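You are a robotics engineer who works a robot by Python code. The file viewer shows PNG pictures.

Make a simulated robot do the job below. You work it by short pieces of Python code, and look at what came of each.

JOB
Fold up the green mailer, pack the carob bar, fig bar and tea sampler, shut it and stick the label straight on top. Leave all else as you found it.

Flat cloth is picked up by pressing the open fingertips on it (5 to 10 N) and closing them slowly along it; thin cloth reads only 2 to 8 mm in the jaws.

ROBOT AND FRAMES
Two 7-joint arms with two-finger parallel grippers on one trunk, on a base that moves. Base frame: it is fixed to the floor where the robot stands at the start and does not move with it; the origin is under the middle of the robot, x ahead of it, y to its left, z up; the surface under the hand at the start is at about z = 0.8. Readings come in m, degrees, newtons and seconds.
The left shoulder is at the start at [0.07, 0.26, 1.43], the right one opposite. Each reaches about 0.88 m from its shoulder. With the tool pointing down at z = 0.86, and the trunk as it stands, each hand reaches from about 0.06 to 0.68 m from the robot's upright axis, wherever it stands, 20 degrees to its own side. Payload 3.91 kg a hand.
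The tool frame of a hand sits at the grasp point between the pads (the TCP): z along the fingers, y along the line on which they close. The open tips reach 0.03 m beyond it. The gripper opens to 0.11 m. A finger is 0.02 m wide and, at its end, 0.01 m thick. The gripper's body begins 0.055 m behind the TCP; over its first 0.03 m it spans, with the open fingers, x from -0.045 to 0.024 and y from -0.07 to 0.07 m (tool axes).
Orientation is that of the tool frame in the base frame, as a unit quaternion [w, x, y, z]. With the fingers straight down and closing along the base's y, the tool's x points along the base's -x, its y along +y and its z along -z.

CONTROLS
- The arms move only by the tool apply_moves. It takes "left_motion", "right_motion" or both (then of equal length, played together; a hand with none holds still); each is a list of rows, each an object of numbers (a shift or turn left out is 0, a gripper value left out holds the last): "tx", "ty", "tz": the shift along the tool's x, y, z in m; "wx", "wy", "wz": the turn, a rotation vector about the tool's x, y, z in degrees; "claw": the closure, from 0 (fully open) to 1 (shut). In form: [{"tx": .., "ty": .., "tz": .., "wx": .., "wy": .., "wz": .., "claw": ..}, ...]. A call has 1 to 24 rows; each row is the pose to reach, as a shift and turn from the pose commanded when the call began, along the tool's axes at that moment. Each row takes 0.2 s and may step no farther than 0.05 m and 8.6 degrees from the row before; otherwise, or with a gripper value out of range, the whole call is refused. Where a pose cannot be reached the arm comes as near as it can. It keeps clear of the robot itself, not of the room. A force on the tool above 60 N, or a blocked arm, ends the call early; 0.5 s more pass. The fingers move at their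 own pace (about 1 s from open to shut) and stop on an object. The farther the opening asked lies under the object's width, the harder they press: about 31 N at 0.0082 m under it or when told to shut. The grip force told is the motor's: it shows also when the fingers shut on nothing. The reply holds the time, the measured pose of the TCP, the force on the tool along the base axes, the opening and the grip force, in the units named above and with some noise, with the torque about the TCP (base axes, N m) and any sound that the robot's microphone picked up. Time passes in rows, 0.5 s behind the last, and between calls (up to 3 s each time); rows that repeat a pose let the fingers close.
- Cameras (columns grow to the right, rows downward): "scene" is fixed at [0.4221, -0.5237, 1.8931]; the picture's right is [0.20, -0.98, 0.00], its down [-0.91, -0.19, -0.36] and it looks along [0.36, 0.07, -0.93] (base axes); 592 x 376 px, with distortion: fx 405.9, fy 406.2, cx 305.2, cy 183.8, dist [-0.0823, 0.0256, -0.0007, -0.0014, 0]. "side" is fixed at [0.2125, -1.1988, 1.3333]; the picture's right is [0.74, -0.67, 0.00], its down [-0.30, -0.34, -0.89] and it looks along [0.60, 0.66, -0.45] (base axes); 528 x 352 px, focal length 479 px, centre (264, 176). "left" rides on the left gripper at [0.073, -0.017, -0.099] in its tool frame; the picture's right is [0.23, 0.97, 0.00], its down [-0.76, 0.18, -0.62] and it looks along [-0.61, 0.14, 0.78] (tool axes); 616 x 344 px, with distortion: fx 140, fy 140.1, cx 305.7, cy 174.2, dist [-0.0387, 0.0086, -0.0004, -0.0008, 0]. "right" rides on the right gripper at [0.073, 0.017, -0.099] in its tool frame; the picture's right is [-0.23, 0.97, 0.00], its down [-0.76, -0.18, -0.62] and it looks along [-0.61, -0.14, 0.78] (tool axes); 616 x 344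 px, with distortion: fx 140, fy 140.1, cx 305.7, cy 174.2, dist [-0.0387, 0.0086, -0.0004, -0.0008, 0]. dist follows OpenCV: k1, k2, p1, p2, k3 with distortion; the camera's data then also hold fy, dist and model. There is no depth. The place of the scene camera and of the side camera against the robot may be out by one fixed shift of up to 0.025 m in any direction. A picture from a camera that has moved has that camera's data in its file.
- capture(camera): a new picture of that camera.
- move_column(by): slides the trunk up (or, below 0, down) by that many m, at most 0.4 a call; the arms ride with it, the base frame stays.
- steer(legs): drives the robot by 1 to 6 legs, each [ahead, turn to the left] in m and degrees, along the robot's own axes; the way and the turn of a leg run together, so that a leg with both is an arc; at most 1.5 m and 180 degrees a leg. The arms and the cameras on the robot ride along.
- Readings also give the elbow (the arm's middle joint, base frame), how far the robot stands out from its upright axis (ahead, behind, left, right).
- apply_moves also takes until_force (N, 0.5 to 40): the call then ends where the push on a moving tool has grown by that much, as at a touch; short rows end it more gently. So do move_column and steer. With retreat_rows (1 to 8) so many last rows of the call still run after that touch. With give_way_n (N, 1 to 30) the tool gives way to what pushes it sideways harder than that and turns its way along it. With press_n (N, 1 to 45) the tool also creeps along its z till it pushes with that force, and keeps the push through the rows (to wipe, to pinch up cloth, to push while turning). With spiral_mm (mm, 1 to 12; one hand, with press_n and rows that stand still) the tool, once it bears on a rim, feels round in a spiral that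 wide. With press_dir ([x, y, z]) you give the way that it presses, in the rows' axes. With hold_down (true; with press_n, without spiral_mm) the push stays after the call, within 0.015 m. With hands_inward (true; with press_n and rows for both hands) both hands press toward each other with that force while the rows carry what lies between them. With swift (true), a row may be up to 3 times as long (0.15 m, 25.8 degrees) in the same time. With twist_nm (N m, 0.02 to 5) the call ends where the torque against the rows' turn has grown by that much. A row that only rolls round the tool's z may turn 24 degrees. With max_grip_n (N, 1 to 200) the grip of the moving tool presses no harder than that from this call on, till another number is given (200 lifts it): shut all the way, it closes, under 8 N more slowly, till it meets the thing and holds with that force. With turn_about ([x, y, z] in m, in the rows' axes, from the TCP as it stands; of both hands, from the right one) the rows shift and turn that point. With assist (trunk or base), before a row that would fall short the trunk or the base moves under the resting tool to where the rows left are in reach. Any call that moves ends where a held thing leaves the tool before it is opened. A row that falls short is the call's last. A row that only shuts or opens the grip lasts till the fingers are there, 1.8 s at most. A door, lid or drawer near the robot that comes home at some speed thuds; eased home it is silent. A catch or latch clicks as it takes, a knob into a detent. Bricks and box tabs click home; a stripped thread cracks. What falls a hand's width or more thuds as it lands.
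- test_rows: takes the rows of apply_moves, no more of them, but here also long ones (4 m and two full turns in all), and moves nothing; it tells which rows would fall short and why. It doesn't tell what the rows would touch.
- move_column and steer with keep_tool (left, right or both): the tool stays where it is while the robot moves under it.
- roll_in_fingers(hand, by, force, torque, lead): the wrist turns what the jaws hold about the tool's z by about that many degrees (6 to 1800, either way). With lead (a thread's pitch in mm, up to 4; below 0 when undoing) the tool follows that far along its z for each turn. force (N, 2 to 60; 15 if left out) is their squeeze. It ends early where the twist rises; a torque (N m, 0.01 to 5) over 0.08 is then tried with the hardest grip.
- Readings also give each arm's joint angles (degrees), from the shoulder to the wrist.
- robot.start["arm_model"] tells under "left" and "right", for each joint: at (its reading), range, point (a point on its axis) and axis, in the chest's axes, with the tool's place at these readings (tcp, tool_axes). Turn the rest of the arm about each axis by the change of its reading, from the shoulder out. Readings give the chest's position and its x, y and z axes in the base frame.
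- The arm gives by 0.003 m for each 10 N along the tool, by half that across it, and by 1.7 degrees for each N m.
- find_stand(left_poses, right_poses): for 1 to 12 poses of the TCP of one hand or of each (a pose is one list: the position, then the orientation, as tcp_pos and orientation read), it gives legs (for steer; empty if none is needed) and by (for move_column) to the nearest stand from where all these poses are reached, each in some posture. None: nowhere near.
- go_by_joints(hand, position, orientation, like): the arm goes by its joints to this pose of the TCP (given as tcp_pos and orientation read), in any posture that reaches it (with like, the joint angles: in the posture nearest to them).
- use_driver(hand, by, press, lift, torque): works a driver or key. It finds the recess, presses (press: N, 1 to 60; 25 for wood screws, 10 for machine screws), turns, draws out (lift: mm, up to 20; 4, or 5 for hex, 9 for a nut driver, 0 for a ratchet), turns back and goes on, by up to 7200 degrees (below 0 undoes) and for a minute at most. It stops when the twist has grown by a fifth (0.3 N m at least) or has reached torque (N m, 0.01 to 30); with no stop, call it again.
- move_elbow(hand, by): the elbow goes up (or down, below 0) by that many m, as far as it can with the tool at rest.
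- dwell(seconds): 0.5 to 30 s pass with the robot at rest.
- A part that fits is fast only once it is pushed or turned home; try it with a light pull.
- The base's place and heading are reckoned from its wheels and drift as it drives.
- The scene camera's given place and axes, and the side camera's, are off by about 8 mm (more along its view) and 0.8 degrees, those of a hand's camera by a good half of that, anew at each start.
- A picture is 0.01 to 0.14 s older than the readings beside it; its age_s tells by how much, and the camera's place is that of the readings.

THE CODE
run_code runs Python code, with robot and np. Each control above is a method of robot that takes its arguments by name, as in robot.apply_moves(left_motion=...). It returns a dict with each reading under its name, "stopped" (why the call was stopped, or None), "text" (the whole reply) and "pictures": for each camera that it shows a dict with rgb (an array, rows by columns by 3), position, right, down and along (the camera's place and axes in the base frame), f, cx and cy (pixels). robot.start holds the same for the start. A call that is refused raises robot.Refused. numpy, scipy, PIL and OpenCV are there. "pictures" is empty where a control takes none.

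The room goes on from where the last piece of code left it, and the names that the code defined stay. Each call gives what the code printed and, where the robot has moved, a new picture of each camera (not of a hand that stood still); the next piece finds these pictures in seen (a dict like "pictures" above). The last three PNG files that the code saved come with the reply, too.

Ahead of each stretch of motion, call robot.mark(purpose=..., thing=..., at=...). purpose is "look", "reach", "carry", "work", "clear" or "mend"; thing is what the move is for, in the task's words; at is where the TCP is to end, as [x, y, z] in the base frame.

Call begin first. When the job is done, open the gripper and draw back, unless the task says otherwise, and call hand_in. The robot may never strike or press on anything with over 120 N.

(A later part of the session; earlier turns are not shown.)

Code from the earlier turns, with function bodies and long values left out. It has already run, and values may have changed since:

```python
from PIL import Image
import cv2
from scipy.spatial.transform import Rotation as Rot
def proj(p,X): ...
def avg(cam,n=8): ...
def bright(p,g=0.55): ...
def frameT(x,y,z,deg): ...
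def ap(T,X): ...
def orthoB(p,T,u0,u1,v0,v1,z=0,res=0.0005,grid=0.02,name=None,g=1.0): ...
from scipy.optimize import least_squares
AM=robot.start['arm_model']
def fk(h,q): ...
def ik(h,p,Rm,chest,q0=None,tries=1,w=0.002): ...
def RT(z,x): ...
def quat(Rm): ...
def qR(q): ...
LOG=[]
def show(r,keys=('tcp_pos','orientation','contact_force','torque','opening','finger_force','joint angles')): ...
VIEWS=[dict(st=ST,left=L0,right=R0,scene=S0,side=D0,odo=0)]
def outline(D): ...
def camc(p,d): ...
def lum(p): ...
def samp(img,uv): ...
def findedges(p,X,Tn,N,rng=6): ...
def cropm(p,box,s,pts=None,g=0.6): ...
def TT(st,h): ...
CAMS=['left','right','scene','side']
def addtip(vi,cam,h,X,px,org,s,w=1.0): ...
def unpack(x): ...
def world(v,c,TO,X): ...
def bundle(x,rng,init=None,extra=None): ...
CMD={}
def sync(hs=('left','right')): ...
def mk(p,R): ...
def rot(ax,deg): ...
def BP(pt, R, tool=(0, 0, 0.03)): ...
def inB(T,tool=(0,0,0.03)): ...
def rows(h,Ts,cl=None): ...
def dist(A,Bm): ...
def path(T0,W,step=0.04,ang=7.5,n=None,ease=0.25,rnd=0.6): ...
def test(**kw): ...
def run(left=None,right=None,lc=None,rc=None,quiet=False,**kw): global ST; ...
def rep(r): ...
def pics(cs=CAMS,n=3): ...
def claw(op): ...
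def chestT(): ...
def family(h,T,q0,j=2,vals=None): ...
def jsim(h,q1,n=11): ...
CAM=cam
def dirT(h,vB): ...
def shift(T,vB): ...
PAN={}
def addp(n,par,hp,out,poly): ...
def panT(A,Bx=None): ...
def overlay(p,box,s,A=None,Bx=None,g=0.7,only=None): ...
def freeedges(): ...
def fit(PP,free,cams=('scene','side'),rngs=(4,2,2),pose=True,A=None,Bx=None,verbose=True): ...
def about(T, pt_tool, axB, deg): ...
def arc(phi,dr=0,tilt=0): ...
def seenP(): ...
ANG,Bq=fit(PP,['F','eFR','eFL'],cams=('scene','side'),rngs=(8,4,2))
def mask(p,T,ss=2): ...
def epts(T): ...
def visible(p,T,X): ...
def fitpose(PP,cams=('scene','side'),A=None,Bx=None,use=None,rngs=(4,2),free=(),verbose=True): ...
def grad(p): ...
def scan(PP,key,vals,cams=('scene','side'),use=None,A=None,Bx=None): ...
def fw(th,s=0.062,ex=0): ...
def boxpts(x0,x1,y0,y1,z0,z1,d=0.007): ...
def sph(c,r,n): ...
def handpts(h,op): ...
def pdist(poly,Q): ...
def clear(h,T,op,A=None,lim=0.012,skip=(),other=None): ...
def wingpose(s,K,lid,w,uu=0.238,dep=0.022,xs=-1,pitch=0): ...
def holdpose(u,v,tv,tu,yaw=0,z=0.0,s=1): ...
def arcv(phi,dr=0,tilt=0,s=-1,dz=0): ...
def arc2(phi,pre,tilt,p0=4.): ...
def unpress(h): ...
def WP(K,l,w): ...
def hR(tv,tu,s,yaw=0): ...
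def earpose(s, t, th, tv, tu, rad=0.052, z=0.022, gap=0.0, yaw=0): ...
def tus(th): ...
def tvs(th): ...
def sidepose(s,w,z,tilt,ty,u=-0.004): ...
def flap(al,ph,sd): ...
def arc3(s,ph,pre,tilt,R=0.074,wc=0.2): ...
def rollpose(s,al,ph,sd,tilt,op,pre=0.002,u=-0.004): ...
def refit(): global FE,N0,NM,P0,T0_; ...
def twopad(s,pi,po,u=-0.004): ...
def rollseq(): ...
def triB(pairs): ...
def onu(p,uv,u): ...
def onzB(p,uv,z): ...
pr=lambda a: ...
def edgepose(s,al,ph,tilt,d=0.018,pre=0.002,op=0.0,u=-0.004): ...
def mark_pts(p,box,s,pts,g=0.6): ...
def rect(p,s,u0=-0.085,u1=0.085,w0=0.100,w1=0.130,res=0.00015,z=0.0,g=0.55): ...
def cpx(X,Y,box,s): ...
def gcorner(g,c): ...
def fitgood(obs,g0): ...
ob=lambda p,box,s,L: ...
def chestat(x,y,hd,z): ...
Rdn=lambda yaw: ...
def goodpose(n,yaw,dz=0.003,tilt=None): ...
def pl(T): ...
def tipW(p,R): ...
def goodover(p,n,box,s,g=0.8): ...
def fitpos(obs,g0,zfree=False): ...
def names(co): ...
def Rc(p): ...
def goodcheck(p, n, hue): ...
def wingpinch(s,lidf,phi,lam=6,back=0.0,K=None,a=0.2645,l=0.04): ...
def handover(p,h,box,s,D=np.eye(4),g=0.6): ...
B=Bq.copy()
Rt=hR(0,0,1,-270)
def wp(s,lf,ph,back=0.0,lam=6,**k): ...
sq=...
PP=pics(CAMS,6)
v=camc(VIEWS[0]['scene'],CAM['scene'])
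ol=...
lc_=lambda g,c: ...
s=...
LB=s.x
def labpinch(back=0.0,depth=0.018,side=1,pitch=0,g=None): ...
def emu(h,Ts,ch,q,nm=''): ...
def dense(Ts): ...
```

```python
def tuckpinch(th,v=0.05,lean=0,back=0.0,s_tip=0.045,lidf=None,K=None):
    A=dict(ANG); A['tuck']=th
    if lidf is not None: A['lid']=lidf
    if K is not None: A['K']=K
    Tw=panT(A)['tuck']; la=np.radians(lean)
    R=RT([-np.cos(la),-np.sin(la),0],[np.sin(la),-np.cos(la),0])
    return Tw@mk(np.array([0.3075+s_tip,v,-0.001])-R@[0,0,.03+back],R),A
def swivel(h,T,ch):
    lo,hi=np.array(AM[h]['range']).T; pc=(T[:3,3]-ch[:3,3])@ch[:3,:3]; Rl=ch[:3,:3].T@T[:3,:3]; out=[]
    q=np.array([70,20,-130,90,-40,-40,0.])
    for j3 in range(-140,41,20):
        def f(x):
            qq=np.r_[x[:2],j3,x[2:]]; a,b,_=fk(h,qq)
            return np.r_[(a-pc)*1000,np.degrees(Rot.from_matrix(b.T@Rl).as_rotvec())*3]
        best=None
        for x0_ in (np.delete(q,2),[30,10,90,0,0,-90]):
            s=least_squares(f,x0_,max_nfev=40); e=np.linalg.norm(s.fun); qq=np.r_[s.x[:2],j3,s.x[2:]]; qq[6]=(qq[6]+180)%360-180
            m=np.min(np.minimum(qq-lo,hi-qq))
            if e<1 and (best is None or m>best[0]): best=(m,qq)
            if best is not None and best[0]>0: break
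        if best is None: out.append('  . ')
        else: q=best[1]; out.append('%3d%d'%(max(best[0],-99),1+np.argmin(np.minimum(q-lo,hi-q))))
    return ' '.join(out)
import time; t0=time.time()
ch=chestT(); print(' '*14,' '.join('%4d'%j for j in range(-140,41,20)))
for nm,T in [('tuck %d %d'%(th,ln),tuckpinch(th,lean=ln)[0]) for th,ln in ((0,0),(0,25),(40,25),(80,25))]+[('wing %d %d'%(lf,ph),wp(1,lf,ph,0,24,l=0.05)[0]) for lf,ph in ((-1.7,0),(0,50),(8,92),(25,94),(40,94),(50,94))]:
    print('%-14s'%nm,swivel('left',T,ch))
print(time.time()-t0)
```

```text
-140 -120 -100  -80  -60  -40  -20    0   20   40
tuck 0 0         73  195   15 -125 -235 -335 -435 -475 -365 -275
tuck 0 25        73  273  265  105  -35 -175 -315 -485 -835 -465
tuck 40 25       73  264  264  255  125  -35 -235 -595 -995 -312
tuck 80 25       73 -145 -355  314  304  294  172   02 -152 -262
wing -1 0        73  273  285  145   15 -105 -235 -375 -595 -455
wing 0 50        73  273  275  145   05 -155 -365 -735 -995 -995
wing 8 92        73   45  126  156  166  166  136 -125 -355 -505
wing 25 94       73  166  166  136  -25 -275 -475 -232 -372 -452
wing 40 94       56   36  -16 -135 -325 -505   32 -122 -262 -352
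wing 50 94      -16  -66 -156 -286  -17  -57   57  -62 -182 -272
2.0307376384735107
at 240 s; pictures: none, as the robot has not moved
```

```python
for x0,z in ((0.20,1.41),(0.16,1.41),(0.16,1.33)):
    ch=chestat(x0,-0.368,5,z); print(x0,z,' '*5,' '.join('%4d'%j for j in range(-140,41,20)))
    for h,s_ in (('left',1),('right',-1)):
        L=[('tuck %d %d'%(th,ln),tuckpinch(th,lean=ln)[0]) for th,ln in ((0,20),(40,20),(75,20))] if s_>0 else []
        for nm,T in L+[('wing %d %d'%(lf,ph),wp(s_,lf,ph,0,20,l=0.05)[0]) for lf,ph in ((-1.7,0),(8,92),(25,94),(42,94))]:
            print('%-14s'%nm,swivel(h,T,ch))
```

```text
0.2 1.41       -140 -120 -100  -80  -60  -40  -20    0   20   40
tuck 0 20        73  262  185   45  -55 -115 -155 -175 -185 -165
tuck 40 20       73  273  355  235  125   15  -95 -175 -345 -342
tuck 75 20     -525 -485 -545 -615  362  252  102  -72 -222 -332
wing -1 0        73  273  215   85   05  -75 -125 -155 -185 -155
wing 8 92        73  195   45  -57  127  186  156 -125 -335 -455
wing 25 94       73   15  266  256 -175 -365 -495 -605 -715 -805
wing 42 94       73  156  -35 -275 -425 -555   22 -132 -262 -352
wing -1 0        73  273  205   75  -25  -95 -145 -185 -205 -185
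wing 8 92        73  245  105  -25  -17   57  196  152 -135 -335
wing 25 94       73   65   55   .  -505 -505 -575 -655 -745 -825
wing 42 94       73  125 -165 -345 -475  -77   27   02 -142 -252
0.16 1.41       -140 -120 -100  -80  -60  -40  -20    0   20   40
tuck 0 20        73  192   .    .    .    .    .   -27   47   02
tuck 40 20       73  273  395  295  205  125  -37   .  -675 -302
tuck 75 20      -27  167  307  412  362  252  112  -52 -202 -302
wing -1 0        73  273  165   57   .    07   17   67  115   65
wing 8 92        73  245  115   05   37  216  185 -285 -395 -485
wing 25 94       73  125   85  316   27  122  -22 -192 -322 -402
wing 42 94       73  225 -365 -425 -505  -17   32 -112 -242 -332
wing -1 0        73  273  135   .    .    .    14   55   65   55
wing 8 92        73  273  175   65  -45  -17  226  125 -255 -395
wing 25 94       73  273  364  344   97   17  122  -52 -202 -302
wing 42 94       73 -285 -385 -475 -555  -37   07   22 -122 -232
0.16 1.33       -140 -120 -100  -80  -60  -40  -20    0   20   40
tuck 0 20        73  202   45   .    .    .    .   -57  -57   02
tuck 40 20       73  273  315  175   45 -105 -275   .   -92 -185
tuck 75 20      -17  137  317  344  334  242   72 -122 -292 -392
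wing -1 0        73  273  135   15  -55  -95 -105 -115 -115 -105
wing 8 92        73  215   35  -77   56   86   76   26 -125 -305
wing 25 94       73   05  176  206  206  176 -155 -385 -535 -645
wing 42 94       73  176  156   05 -255 -435  -32 -212 -352 -432
wing -1 0        73  273  105  -15  -85 -115 -125 -125 -125 -125
wing 8 92        73  235   75  -75  -47   07   86   76   02 -125
wing 25 94       73   55   55  254  244  244  105 -235 -435 -575
wing 42 94       73  206   95 -145 -335 -495  127  -42 -202 -312
at 240 s; pictures: none, as the robot has not moved
```

```python
def tst(lean,lam,ends=(20,28,33,37,41)):
    sq=[(-1.7,None,0.04),(-1.7,None,0),(-1.7,30,0),(0,55,0),(3,75,0),(10,92,0)]+[(e,94,0) for e in ends]
    TL=[BP([-0.015,0.01,0.12],Rt),BP([0.0,0.05,0.3],Rt),tuckpinch(0,lean=lean,back=0.04)[0],tuckpinch(0,lean=lean)[0],tuckpinch(30,lean=lean)[0],tuckpinch(55,lean=lean)[0],tuckpinch(36,lean=lean)[0],tuckpinch(36,lean=lean,back=0.035)[0]]
    n0=len(TL); TL+=[wp(1,lf,0 if ph is None else ph,bk,lam,a=0.2635,l=0.048)[0] for lf,ph,bk in sq]
    TR=[CMD['right']]*n0+[wp(-1,lf,12.5 if ph is None else ph,bk,lam,a=0.2635,l=0.048)[0] for lf,ph,bk in sq]
    print('lean',lean,'lam',lam,'rows of ends',list(range(n0+7,n0+7+len(ends)))); test(left=TL,right=TR)
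for lean,lam in ((12,11),(25,11),(12,7)): tst(lean,lam)
Image.fromarray(np.asarray(overlay(PP['side'],(215,70,285,185),9,only=['wR','sR','K','lid']))).save('a.png')
```

```text
lean 12 lam 11 rows of ends [15, 16, 17, 18, 19]
left hand would fall short: row 17, 18, 19 (row 17: joint 3, 5 at its end (1 is at the shoulder); short by 0.006 m and 2.0 degrees; another posture of the arm reaches the last pose; with assist the robot looks for a place from which the rows are in reach)
right hand would fall short: row 17, 18, 19 (row 17: joint 3, 5 at its end (1 is at the shoulder); short by 0.005 m and 2.0 degrees; another posture of the arm reaches the last pose; with assist the robot looks for a place from which the rows are in reach)
lean 25 lam 11 rows of ends [15, 16, 17, 18, 19]
left hand would fall short: row 17, 18, 19 (row 17: joint 3, 5 at its end (1 is at the shoulder); short by 0.006 m and 2.0 degrees; another posture of the arm reaches the last pose; with assist the robot looks for a place from which the rows are in reach)
right hand would fall short: row 17, 18, 19 (row 17: joint 3, 5 at its end (1 is at the shoulder); short by 0.005 m and 2.0 degrees; another posture of the arm reaches the last pose; with assist the robot looks for a place from which the rows are in reach)
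lean 12 lam 7 rows of ends [15, 16, 17, 18, 19]
left hand would fall short: row 18, 19 (row 18: joint 3, 5 at its end (1 is at the shoulder); short by 0.007 m and 3.0 degrees; another posture of the arm reaches the last pose; with assist the robot looks for a place from which the rows are in reach)
right hand would fall short: row 18, 19 (row 18: joint 3, 5 at its end (1 is at the shoulder); short by 0.004 m and 2.0 degrees; another posture of the arm reaches the last pose; with assist the robot looks for a place from which the rows are in reach)
at 240 s; pictures: scene, side, a.png
```

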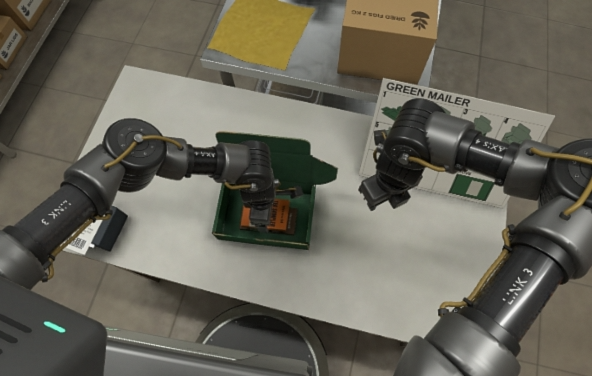

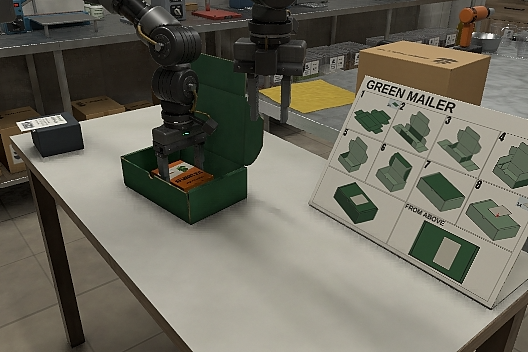

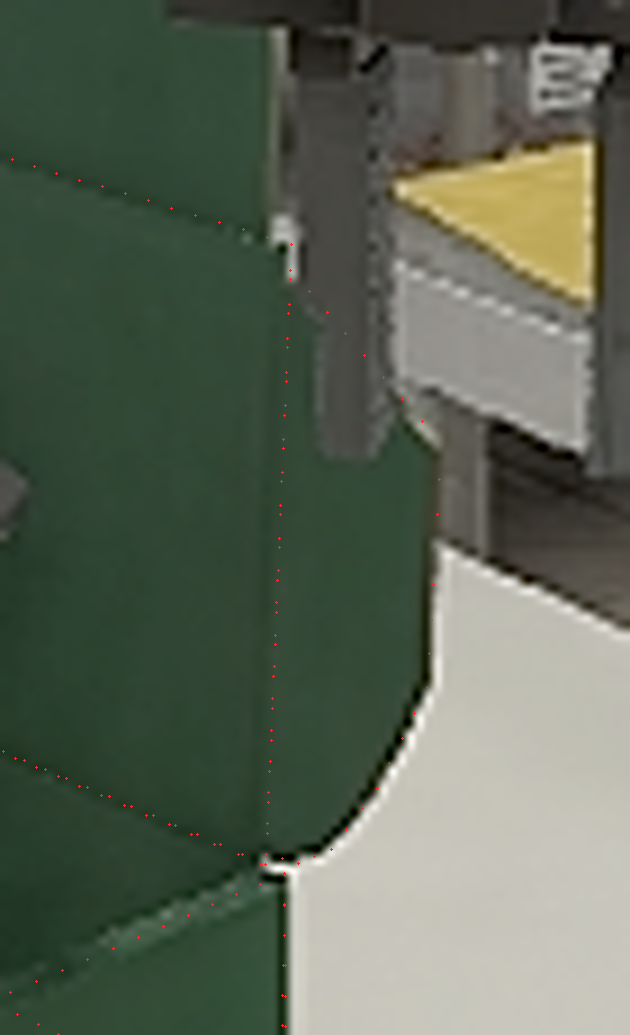

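```python
def emu2(h,s_,ch,lam):
    q=np.array([84,18,-99,80,-75,3,-116.]) if s_>0 else np.array([86,23,-104,80,-72,6,-124.])
    L=[(-1.7,p) for p in range(0,56,8)]+[(0,62),(2,70),(4,78),(7,86),(10,92)]+[(e,94) for e in range(13,58,3)]
    out=[]; first=None
    for lf,ph in L:
        T=wp(s_,lf,ph,0,lam,a=0.2635,l=0.048)[0]
        for k in range(2 if first is None else 1): q,e,m=ik(h,T[:3,3],T[:3,:3],ch,q,w=0.1)
        if first is None: first=(q.round(0),round(e,1))
        if e>1.5: return lf,first,q.round(0)
    return 99,first,q.round(0)
for x0,z in ((0.252,1.41),(0.21,1.41),(0.18,1.41),(0.16,1.41),(0.18,1.425)):
    ch=chestat(x0,-0.37,4.5,z)
    print(x0,z); print('  ',emu2('left',1,ch,14)); print('  ',emu2('right',-1,ch,14))
    T=tuckpinch(0,lean=20,back=0.04)[0]; print('   tuck',ik('left',T[:3,3],T[:3,:3],ch,[84,18,-119,80,-75,3,-116.],w=0.02))
```

```text
0.252 1.41
   (31, (array([  79.,   22.,  -98.,   78.,  -66.,    3., -123.]), np.float64(0.0)), array([  81.,  -20., -146.,  111.,  -83.,  -55.,   68.]))
   (31, (array([  81.,   28., -103.,   78.,  -64.,    7., -129.]), np.float64(0.0)), array([  80.,   -8., -146.,  117.,  -83.,  -65.,   62.]))
   tuck (array([  91.8881,   14.8229,  -98.0095,   81.1427,  -65.505 ,   14.0129, -109.5461]), np.float64(0.0017996014127231751), np.float64(18.49497608823185))
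0.21 1.41
   (37, (array([  80.,   16., -101.,   64.,  -65.,   10., -130.]), np.float64(0.0)), array([  77.,  -17., -146.,  102.,  -83.,  -60.,   62.]))
   (99, (array([  82.,   22., -106.,   64.,  -64.,   14., -136.]), np.float64(0.0)), array([  52.,   11., -125.,   95.,  -74., -110.,   23.]))
   tuck (array([  92.8497,    9.6167, -101.3342,   66.6725,  -65.3385,   20.3314, -117.4445]), np.float64(0.006466266823972002), np.float64(18.661467180342754))
0.18 1.41
   (99, (array([  82.,   11., -106.,   51.,  -64.,   18., -135.]), np.float64(0.0)), array([  53.,    0., -122.,   84.,  -74., -103.,   21.]))
   (99, (array([  83.,   17., -111.,   52.,  -62.,   22., -141.]), np.float64(0.0)), array([  65.,    4., -146.,   96.,  -36.,  -99.,    6.]))
   tuck (array([  93.9339,    4.3588, -106.7922,   54.2984,  -63.9925,   27.752 , -122.7086]), np.float64(0.01608894249585411), np.float64(20.007479543402148))
0.16 1.41
   (99, (array([  83.,    6., -114.,   41.,  -61.,   27., -136.]), np.float64(0.0)), array([  59.,   -1., -131.,   85.,  -57.,  -96.,   12.]))
   (99, (array([  84.,   12., -119.,   43.,  -59.,   31., -142.]), np.float64(0.0)), array([  66.,    3., -146.,   94.,  -42.,  -96.,   12.]))
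   tuck (array([  94.9916,   -0.2086, -114.546 ,   45.4063,  -60.491 ,   36.227 , -124.0717]), np.float64(0.028876958092795574), np.float64(22.791425530345684))
0.18 1.425
   (99, (array([  81.,   10., -108.,   49.,  -62.,   18., -136.]), np.float64(0.0)), array([  56.,   -2., -131.,   84.,  -59.,  -99.,   14.]))
   (99, (array([  82.,   16., -112.,   50.,  -61.,   23., -141.]), np.float64(0.0)), array([  63.,    3., -146.,   92.,  -42.,  -98.,   12.]))
   tuck (array([  92.5575,    4.1121, -107.4211,   53.6145,  -62.8265,   27.2602, -123.0418]), np.float64(0.01637716331937785), np.float64(21.173463182758574))
at 240 s; pictures: none, as the robot has not moved
```

```python
LAM=17
def tuckpinch(th,s=-1,w=0.045,lean=15,back=0.0,s_tip=0.043,lidf=None,K=None):
    A=dict(ANG); A['tuck']=th
    if lidf is not None: A['lid']=lidf
    if K is not None: A['K']=K
    Tw=panT(A)['tuck']; la=np.radians(lean)
    R=RT([-np.cos(la),-s*np.sin(la),0],[np.sin(la),-s*np.cos(la),0])
    return Tw@mk(np.array([0.3075+s_tip,s*w,-0.001])-R@[0,0,.03+back],R),A
WPK=dict(a=0.2635,l=0.046)
T1=BP([-0.004,0.002,0.031],Rt)
TLh=wp(1,-1.7,0,0.045,LAM,**WPK)[0]; TRh=tuckpinch(0,back=0.048)[0]
PL=path(T1,[BP([-0.008,0.004,0.085],Rt),BP([-0.005,0.09,0.185],hR(8,0,1,-270)),BP([0.035,0.16,0.245],hR(14,0,1,-270)),TLh],step=0.045)
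PR=path(CMD['right'],[BP([0.02,-0.2,0.31],hR(6,0,-1,240)),TRh],n=len(PL))
oL=list(np.interp(np.arange(len(PL)),[0,2,7],[0.097,0.097,0.04]))
for a,b,o in zip(PL,PR,oL): print((inB(a)*1000).round(0),clear('left',a,o,other=('right',b,0.04),lim=0.018),(inB(b)*1000).round(0),clear('right',b,0.04,lim=0.018))
t=test(left=[T1]+PL,right=[CMD['right']]+PR)
```

```text
[-5.  3. 48.] [('f+', 'F', 14)] [  -7. -263.  252.] []
[-7. 10. 85.] [] [   0. -246.  267.] []
[ -7.  32. 117.] [] [   7. -230.  282.] []
[ -6.  57. 147.] [] [  15. -213.  298.] []
[ -4.  84. 177.] [] [  25. -191.  309.] []
[  7. 111. 203.] [] [  42. -162.  312.] []
[ 23. 138. 226.] [] [  59. -131.  313.] []
[ 45. 159. 238.] [] [  76. -100.  314.] []
[ 79. 169. 231.] [] [ 93. -70. 316.] []
[ 94. 172. 226.] [] [101. -57. 317.] []
every row is in reach
at 240 s; pictures: scene, side
```

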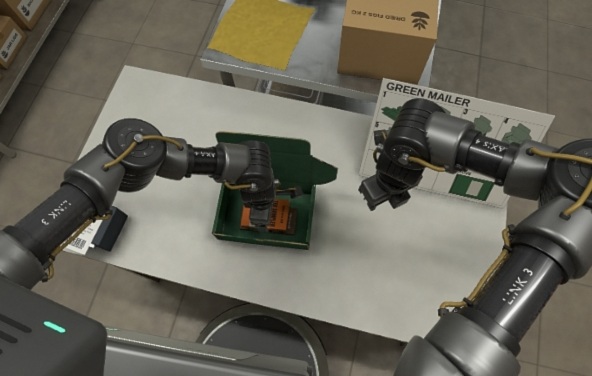

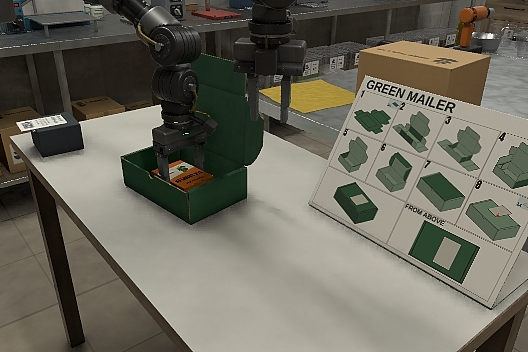

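```python
robot.mark(purpose='clear',thing='tea sampler',at=[float(x) for x in BP([-0.008,0.004,0.085],Rt)[:3,3]])
r=run(left=[T1,T1],lc=[claw(0.07),claw(0.097)],quiet=True); print(r['left_opening'],r['left_contact_force'])
if r['left_opening']>0.093:
    robot.mark(purpose='reach',thing='tuck flap and wings of the lid',at=[float(x) for x in tuckpinch(0)[0][:3,3]])
    r=run(left=PL,right=PR,lc=[claw(o) for o in oL])
    PH=pics(CAMS,4)
    r=robot.steer(legs=[[-0.08,0]],keep_tool='both'); ST=r; LOG.append({a:b for a,b in r.items() if a!='pictures'}); rep(r); print(r['robot x, y, heading'],r['chest position'])
    sync(); PP=pics(CAMS,4)
    Image.fromarray(np.asarray(overlay(PP['left'],(150,0,500,240),3))).save('a.png')
    Image.fromarray(np.asarray(overlay(PP['right'],(130,0,480,240),3))).save('b.png')
```

```text
0.097 [0.2, -0.1, -0.4]
t 244.8 stopped: None ["left joints allow a turn about the tool's z of: [70.0, -300.0]", "right joints allow a turn about the tool's z of: [290.0, -80.0]"]
  left tipB [ 95.2 172.5 226.8] F_B [-0.5 -0.6  0.1] Tq [0.0, 0.01, 0.0] op 0.0401 g 0.0 err [0.9 0.9 0.3] 0.3 q [  89   28 -110   88  -56   12 -116]
  right tipB [ 99.6 -58.  317. ] F_B [ 0.3 -0.2  0.4] Tq [-0.02, 0.03, 0.0] op 0.0396 g 0.1 err [-1.  -0.6  0.5] 0.1 q [ 100   14 -110   83  -60   21 -110]
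t 247.3 stopped: None []
  left tipB [ 94.9 171.8 225.8] F_B [0.3 0.3 0.4] Tq [0.0, 0.02, 0.01] op 0.0401 g 0.0 err [ 0.6  0.2 -0.7] 0.3 q [  90   18 -114   61  -57   25 -128]
  right tipB [ 99.1 -58.2 316.8] F_B [-0.9 -0.  -0.2] Tq [0.01, 0.03, 0.01] op 0.0396 g 0.1 err [-1.5 -0.8  0.3] 0.1 q [ 100    3 -120   53  -60   37 -124]
[0.1698, -0.375, 3.0] [0.1726, -0.3747, 1.4073]
at 247 s; pictures: scene, right, left, side, a.png, b.png
```

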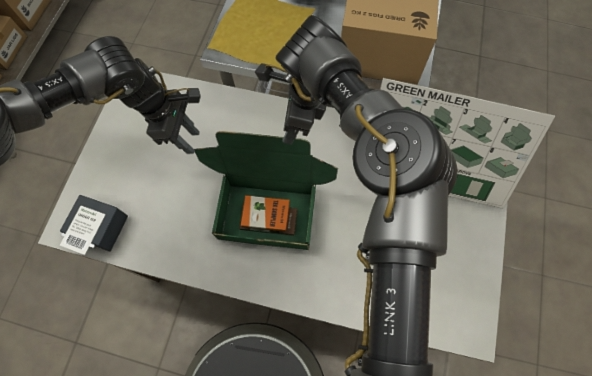

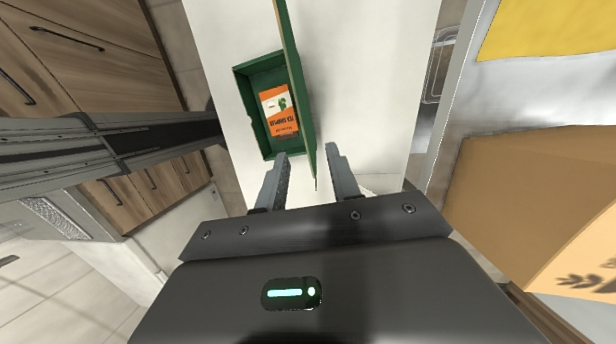

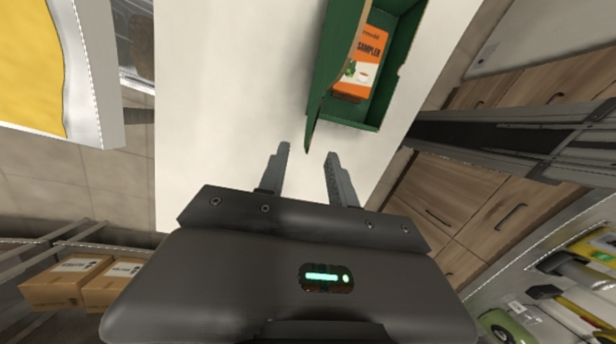

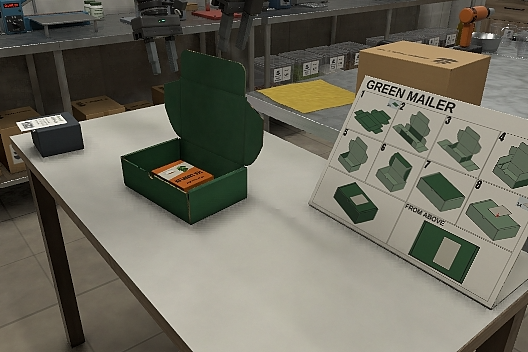

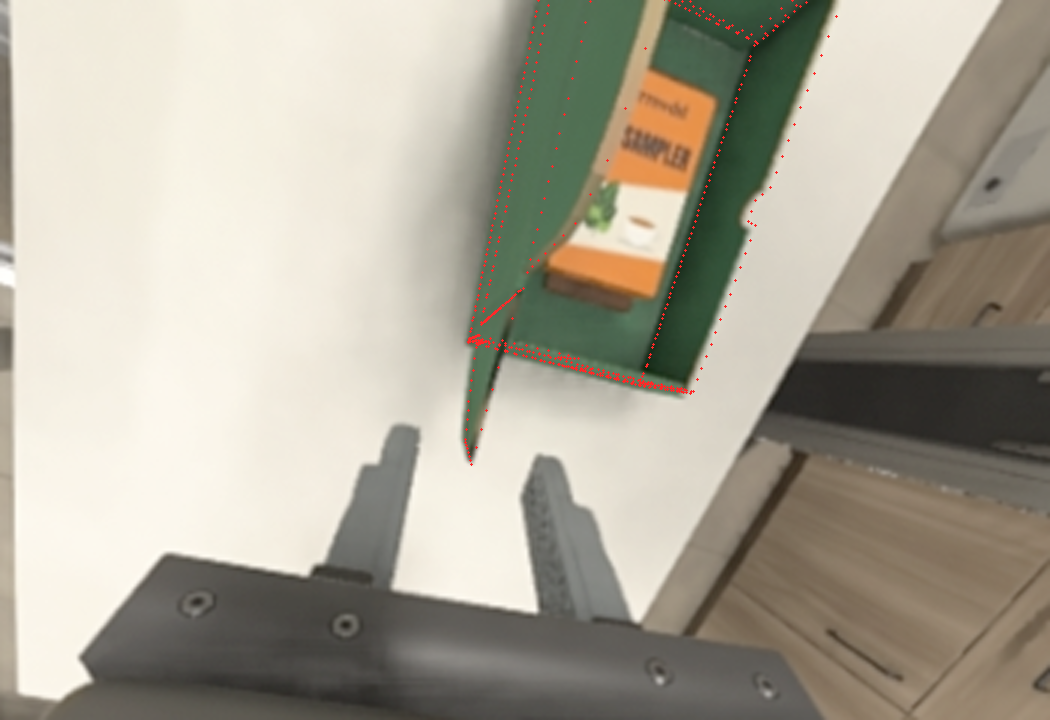

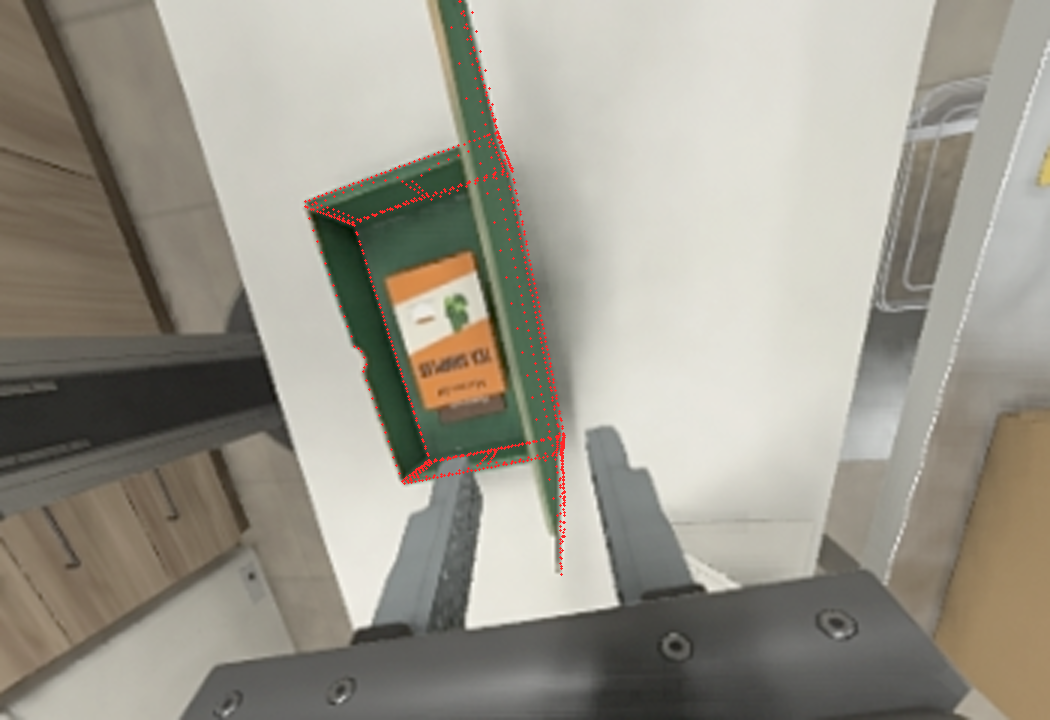

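```python
def overlay2(p,box,s,A=None,only=None,g=0.7,step=0.004,Bx=None):
    im=np.ascontiguousarray(cropm(p,box,s,g=g)); T=panT(A or ANG,Bx)
    for n in only:
        poly=PAN[n][3]
        pts=np.concatenate([np.linspace(poly[i],poly[(i+1)%len(poly)],max(2,int(np.linalg.norm(poly[i]-poly[(i+1)%len(poly)])/step)),endpoint=False) for i in range(len(poly))])
        for z,col in ((0,(255,40,40)),(-0.002,(40,120,255))):
            for a in proj(p,ap(T[n],np.c_[pts,np.full(len(pts),z)])):
                if abs(a).max()<2000: cv2.circle(im,(int((a[0]-box[0]+.5)*s),int((a[1]-box[1]+.5)*s)),1,col,-1)
    return im
Image.fromarray(overlay2(PP['right'],(255,0,355,205),5,only=['tuck','wR'])).save('a.png')
Image.fromarray(overlay2(PP['left'],(280,0,390,175),6,only=['tuck','wL'])).save('b.png')
```

```text
at 247 s; pictures: a.png, b.png
```

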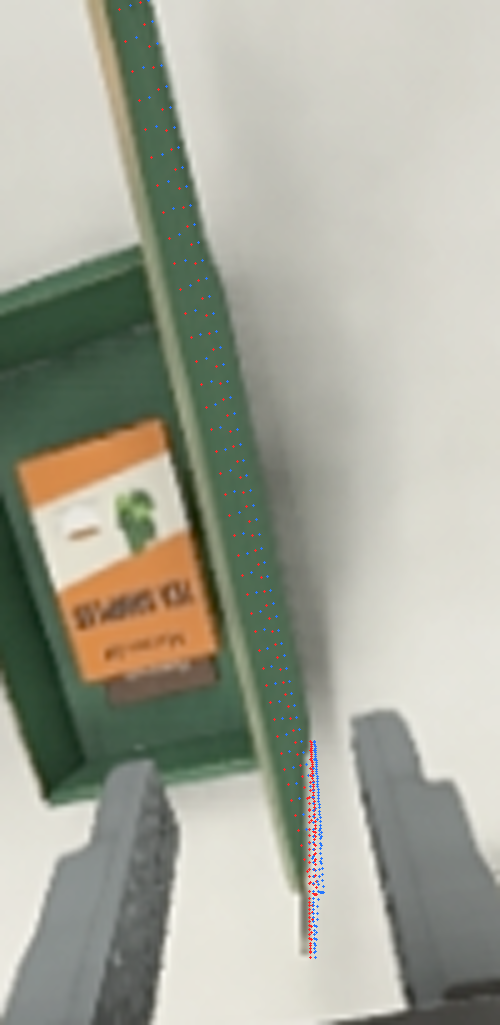

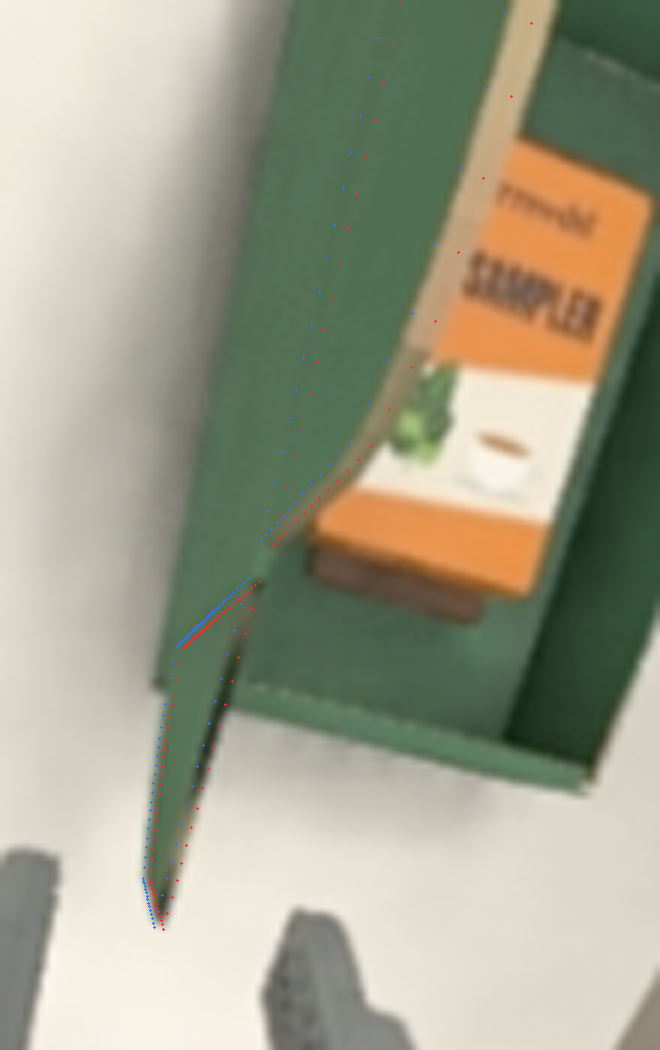

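```python
OFFH={'left':np.array([0,0.0005,0]),'right':np.array([-0.0038,0.001,0])}
inh=lambda h,T: shift(T,OFFH[h])
Ta=[inh('right',tuckpinch(0,back=b)[0]) for b in (0.035,0.012,0.0,0.0)]
Tf_=[shift(inh('right',tuckpinch(th,lidf=-1.7+min(4,th/5))[0]),[0,0,-0.001]) for th in (4,11,19,27,35,43,51,56,58)]
for T in Ta+Tf_: print((inB(T)*1000).round(0),clear('right',T,0.003,skip=('tuck',),other=('left',CMD['left'],0.04),lim=0.015))
t=test(right=Ta+Tf_)
if 'every row is in reach' in t['text']:
    robot.mark(purpose='reach',thing='tuck flap of the lid',at=[float(x) for x in Ta[-1][:3,3]])
    r=run(right=Ta,rc=[claw(0.035),claw(0.026),claw(0.018),1],max_grip_n=200)
    if 0.0005<r['right_opening']<0.004:
        robot.mark(purpose='work',thing='tuck flap of the lid',at=[float(x) for x in Tf_[-1][:3,3]])
        r=run(right=Tf_)
        PP=pics(CAMS,3); A=dict(ANG,tuck=58,lid=2.3)
        Image.fromarray(np.asarray(overlay(PP['side'],(110,20,300,235),5,A))).save('a.png')
```

```text
[ 96. -53. 304.] []
[ 94. -47. 282.] []
[ 94. -44. 270.] []
[ 94. -44. 270.] []
[ 88. -44. 270.] []
[ 78. -44. 269.] []
[ 66. -44. 268.] []
[ 60. -44. 266.] []
[ 55. -44. 263.] []
[ 50. -44. 259.] []
[ 46. -44. 255.] []
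[ 44. -44. 252.] []
[ 43. -44. 250.] []
every row is in reach
t 248.9 stopped: None ["right joints allow a turn about the tool's z of: [320.0, -70.0]"]
  left tipB [ 94.4 171.9 226.2] F_B [-0.3 -0.3 -0.3] Tq [0.0, -0.06, -0.02] op 0.0401 g 0.0 err [-0.5  0.1  0.4] 0.1 q [  90   18 -114   61  -57   25 -128]
  right tipB [ 93.2 -45.2 271. ] F_B [-0.1  0.5  0.4] Tq [-0.08, -0.07, -0.05] op 0.0019 g 30.9 err [-0.3 -1.1  0.7] 0.3 q [  95    2 -120   52  -57   34 -123]
Traceback (most recent call last):
  File "code136", line 12, in <module>
    r=run(right=Tf_)
  File "code11", line 53, in run
    r=robot.apply_moves(**{h+'_motion':rows(h,M[h][i:i+m],C[h][i:i+m]) for h in M},**kw); ST=r; LOG.append({a:b for a,b in r.items() if a!='pictures'})
Refused: row 3 steps farther than a row can; nothing moved
at 249 s; pictures: scene, right, side
```

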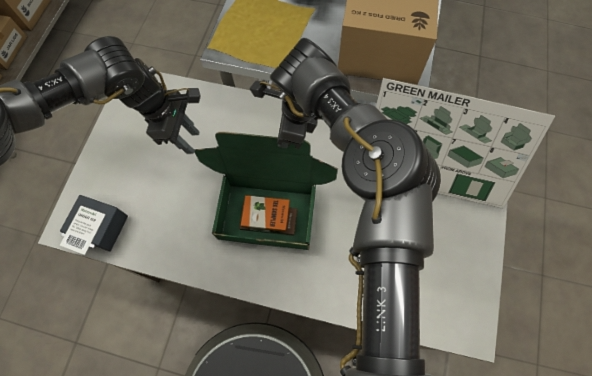

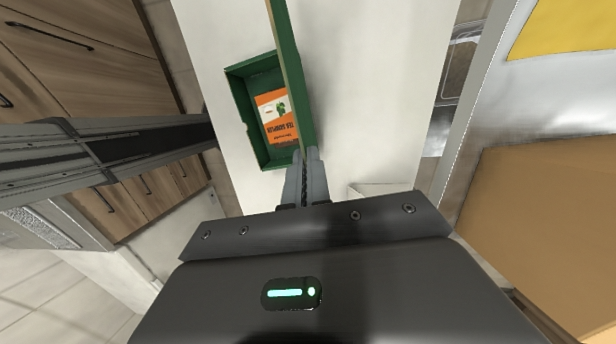

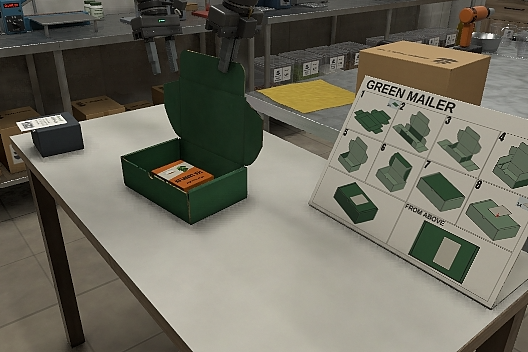

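```python
Tf_=[shift(inh('right',tuckpinch(th,lidf=-1.7+min(4,th/5))[0]),[0,0,-0.001]) for th in (4,11,18,25.5,33.5,41.5,49.5,56,59)]
r=run(right=Tf_)
PP=pics(CAMS,3); A=dict(ANG,tuck=59,lid=2.3)
Image.fromarray(np.asarray(overlay(PP['side'],(110,20,300,235),5,A))).save('a.png')
```

```text
t 251.2 stopped: None ["right joints allow a turn about the tool's z of: [330.0, -40.0]"]
  left tipB [ 94.1 172.2 225.8] F_B [-0.3  0.3  0.2] Tq [0.01, -0.02, -0.03] op 0.0401 g 0.0 err [-0.8  0.4  0. ] 0.1 q [  89   18 -114   61  -56   25 -128]
  right tipB [ 40.2 -44.  249.4] F_B [-0.7  1.1 -0.2] Tq [-0.12, 0.3, -0.08] op 0.0021 g 31.3 err [-2.   0.1 -0.1] 0.9 q [  87   17 -136  111    7  -66 -143]
at 251 s; pictures: scene, right, side, a.png
```

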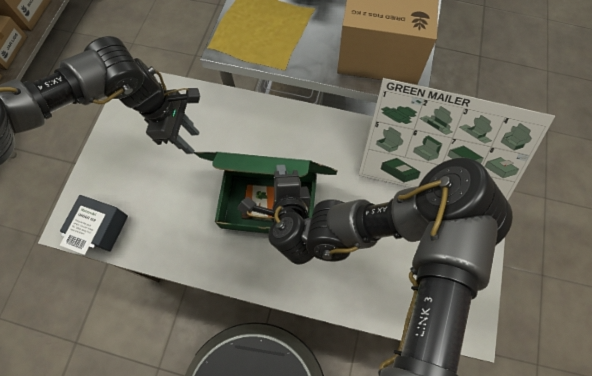

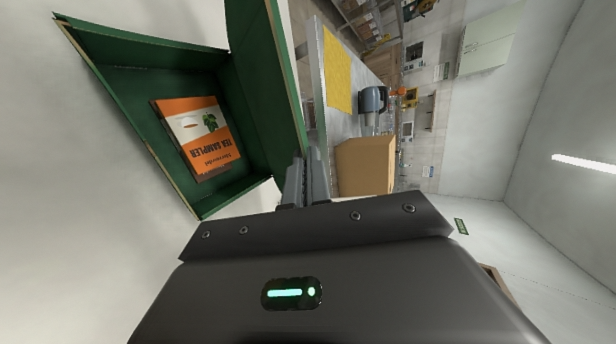

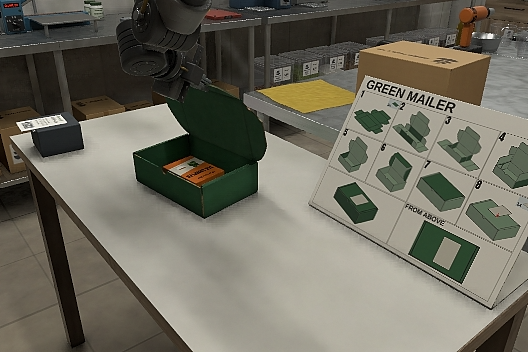

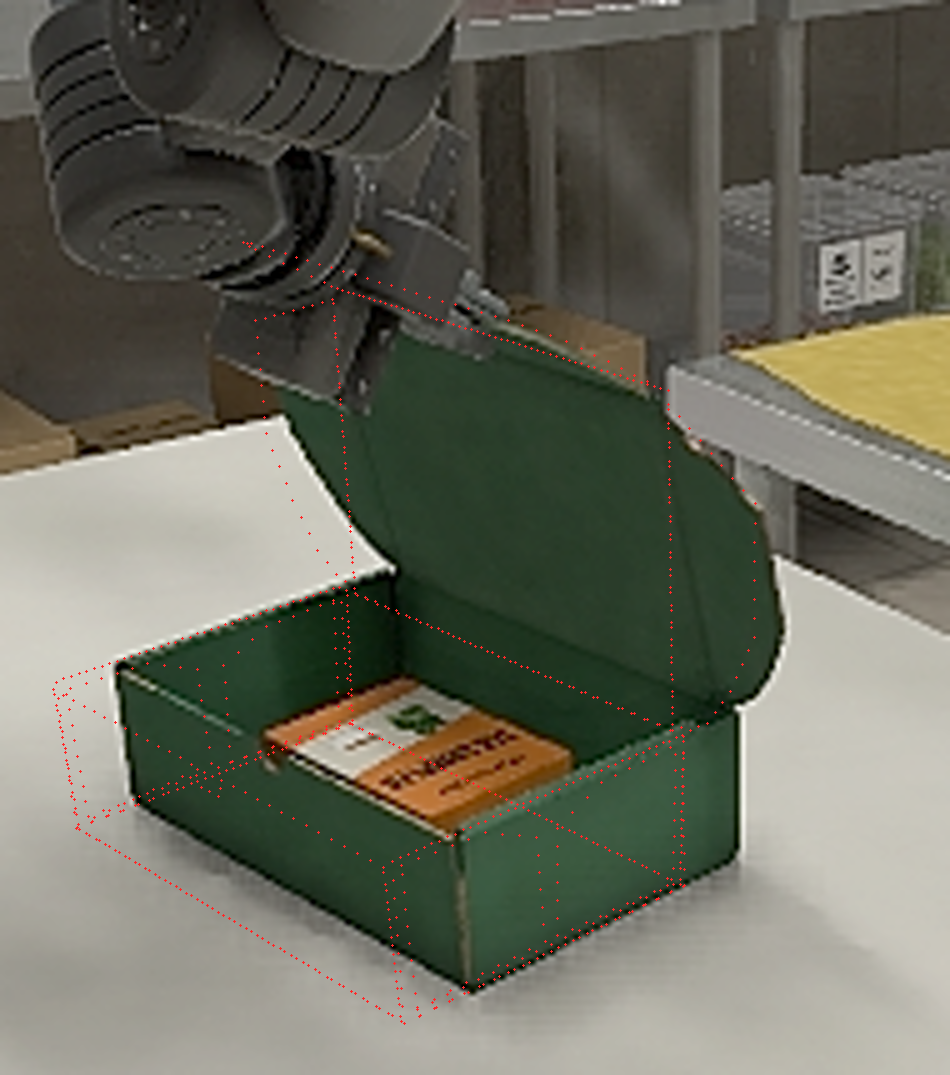

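```python
PP=pics(CAMS,5)
A=dict(ANG,tuck=47,lid=13,K=90); Bq=B@frameT(0.033,0,0,0)
A,Bq=fitpose(PP,('scene','side'),A,Bq,rngs=(6,4,2),free=('lid',),use=['floor','F','sR','sL','K','wR','wL','iL','iR'])
A,Bq=fitpose(PP,('scene','side'),A,Bq,rngs=(3,2),free=('lid','wR','wL'),use=['floor','F','sR','sL','K','wR','wL','iL','iR'])
print((np.linalg.inv(B)@Bq)[:3,3]*1000,np.degrees(np.arctan2(Bq[1,0],Bq[0,0])),A)
Tm=TT(ST,'right'); yv=Tm[:3,1]@Bq[:3,:3]; print('pad normal',yv, np.degrees(np.arctan2(abs(yv[2]),abs(yv[0]))))
Image.fromarray(np.asarray(overlay(PP['side'],(110,40,300,235),5,A,Bq))).save('a.png')
Image.fromarray(np.asarray(overlay(PP['scene'],(180,130,350,250),6,A,Bq))).save('b.png')
Image.fromarray(np.asarray(overlay(PP['left'],(200,0,500,240),3,A,Bq))).save('c.png')
```

```text
('scene', 'side') shift [ 0.68 -0.06  0.89] {'lid': (11.4, 0)} med 0.58 mean -0.54 [28, 56]
('scene', 'side') shift [-0. -0.  0.] {'lid': (11.4, 0), 'wR': (12.5, 0), 'wL': (-0.0, 1)} med 0.52 mean -0.53 [28, 56]
[33.6762 -0.0625  0.    ] 6.075968854513599 {'F': 87.5, 'K': 90, 'lid': np.float64(11.434256105308293), 'tuck': 47, 'eFL': 88, 'eKL': 92, 'sL': 90, 'iL': 180, 'wL': np.float64(-0.004377945841958463), 'eFR': 88, 'eKR': 88, 'sR': 90, 'iR': 180, 'wR': np.float64(12.5)}
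pad normal [ 0.5266 -0.0019  0.8501] 58.22666393017636
at 251 s; pictures: a.png, b.png, c.png
```

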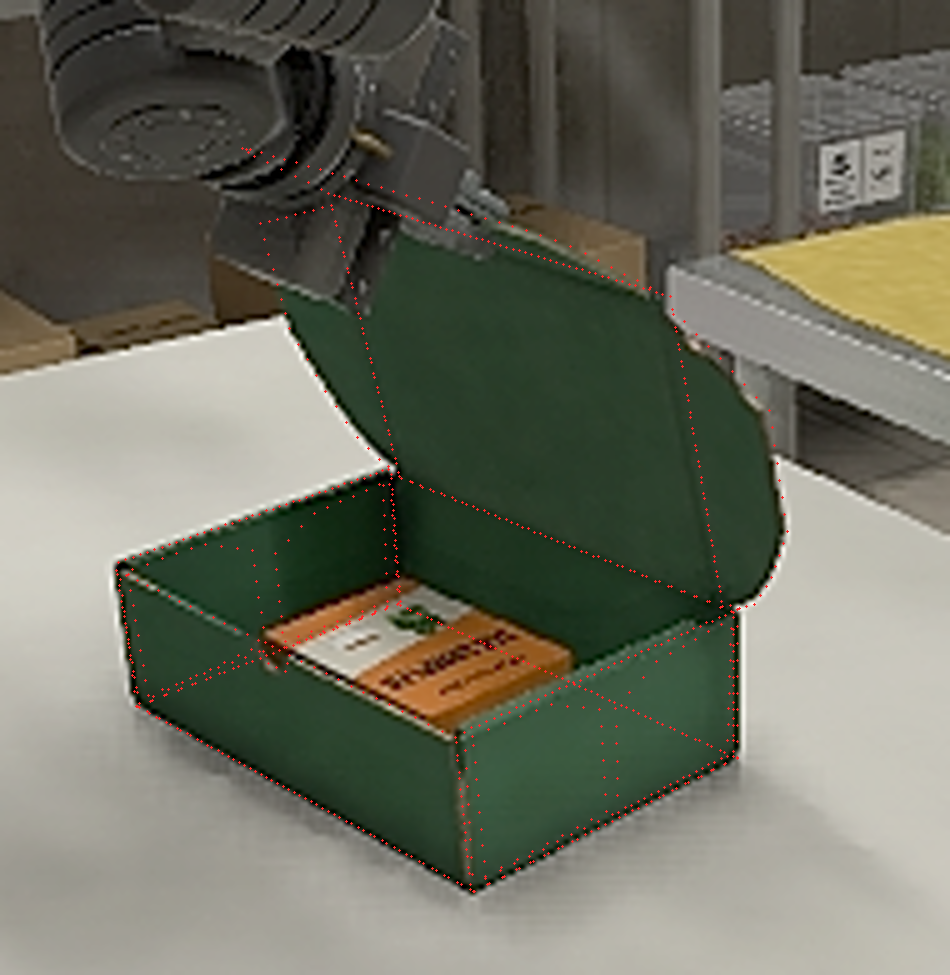

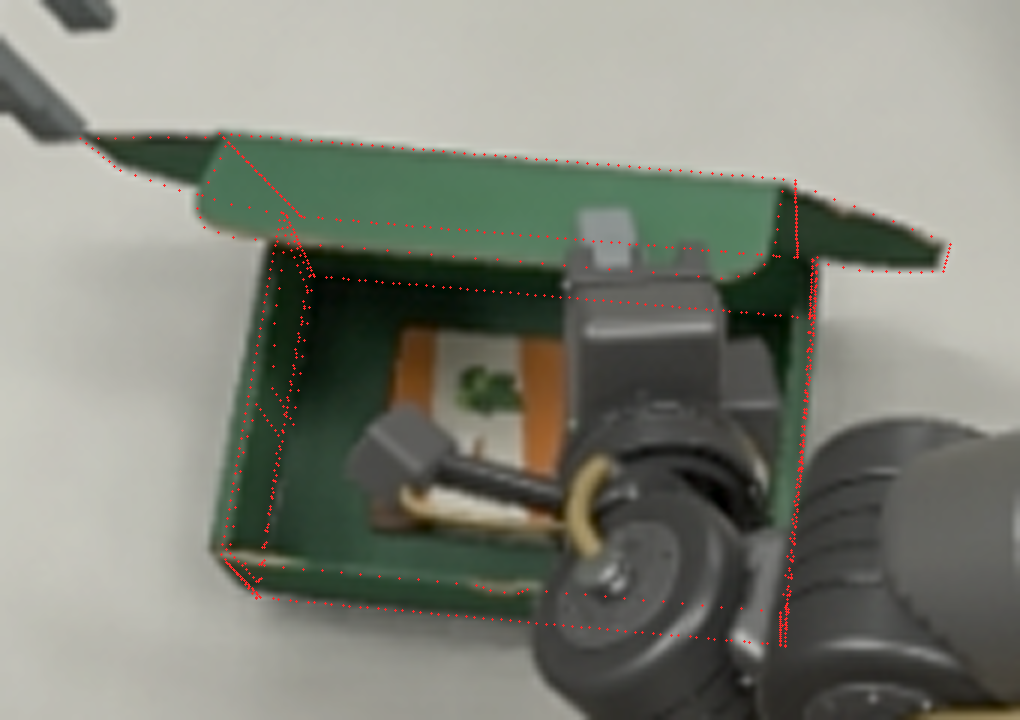

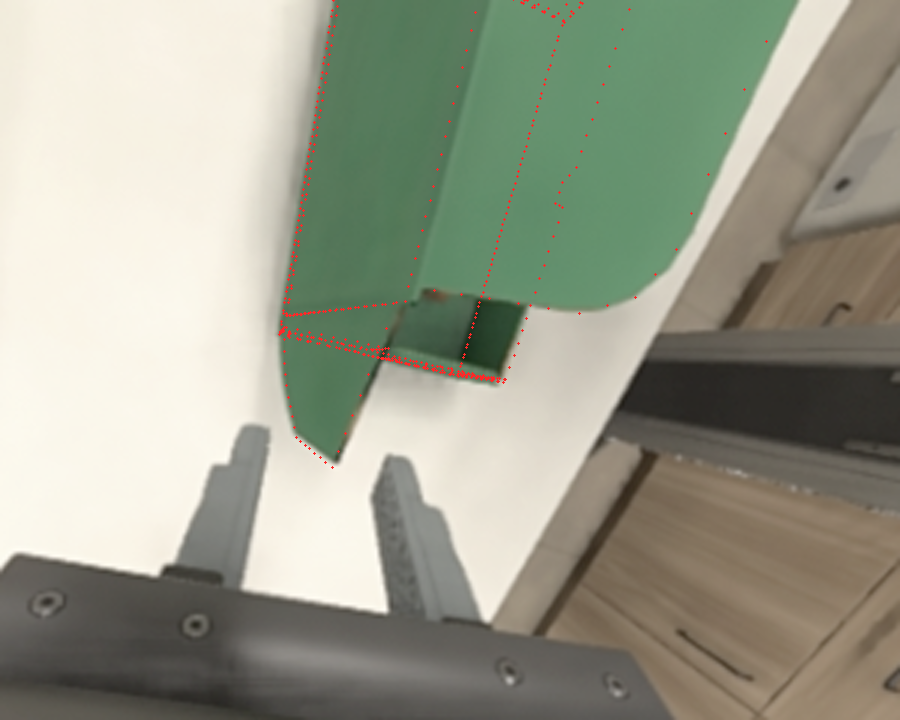

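```python
B=Bq; ANG.update(K=90,lid=12.3,tuck=46)
Tn=inh('right',tuckpinch(46)[0]); print('model-actual',((Tn[:3,3]-TT(ST,'right')[:3,3])@B[:3,:3]*1000).round(1),dist(Tn,TT(ST,'right')))
dB=(CMD['right'][:3,3]-Tn[:3,3])@B[:3,:3]; dB[2]=0
Ts=[shift(inh('right',tuckpinch(th,lidf=lf)[0]),dB+[0,0,dz]) for th,lf,dz in ((47,12.3,-0.003),(52,11,-0.003),(57,10,-0.003),(60,9,-0.003))]
for T in Ts: print((inB(T)*1000).round(1),np.round(dist(T,CMD['right']),3))
t=test(right=Ts)
if 'every row is in reach' in t['text']:
    r=run(right=Ts)
    PP=pics(CAMS,4)
    A,Bq=fitpose(PP,('scene','side'),dict(ANG,lid=9,tuck=60),B,rngs=(4,2),use=['floor','F','sR','sL','K','wR','wL','iL','iR'])
    Image.fromarray(np.asarray(overlay(PP['left'],(200,0,500,240),3,A,Bq))).save('c.png')
```

```text
model-actual [ 1.1 -0.5 -1.7] (np.float64(0.0020519107516365326), np.float64(0.934873192681744))
[  7.4 -43.7 244.2] [0.006 0.936]
[  9.4 -43.7 242.5] [0.009 4.097]
[ 10.7 -43.7 240.3] [0.013 8.049]
[ 12.8 -43.7 239.3] [ 0.015 10.039]
right hand would fall short: row 4 (row 4: joint 3, 7 at its end (1 is at the shoulder); short by 0.003 m and 4.0 degrees; another posture of the arm reaches the last pose; with assist the robot looks for a place from which the rows are in reach)
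at 251 s; pictures: scene, side
```

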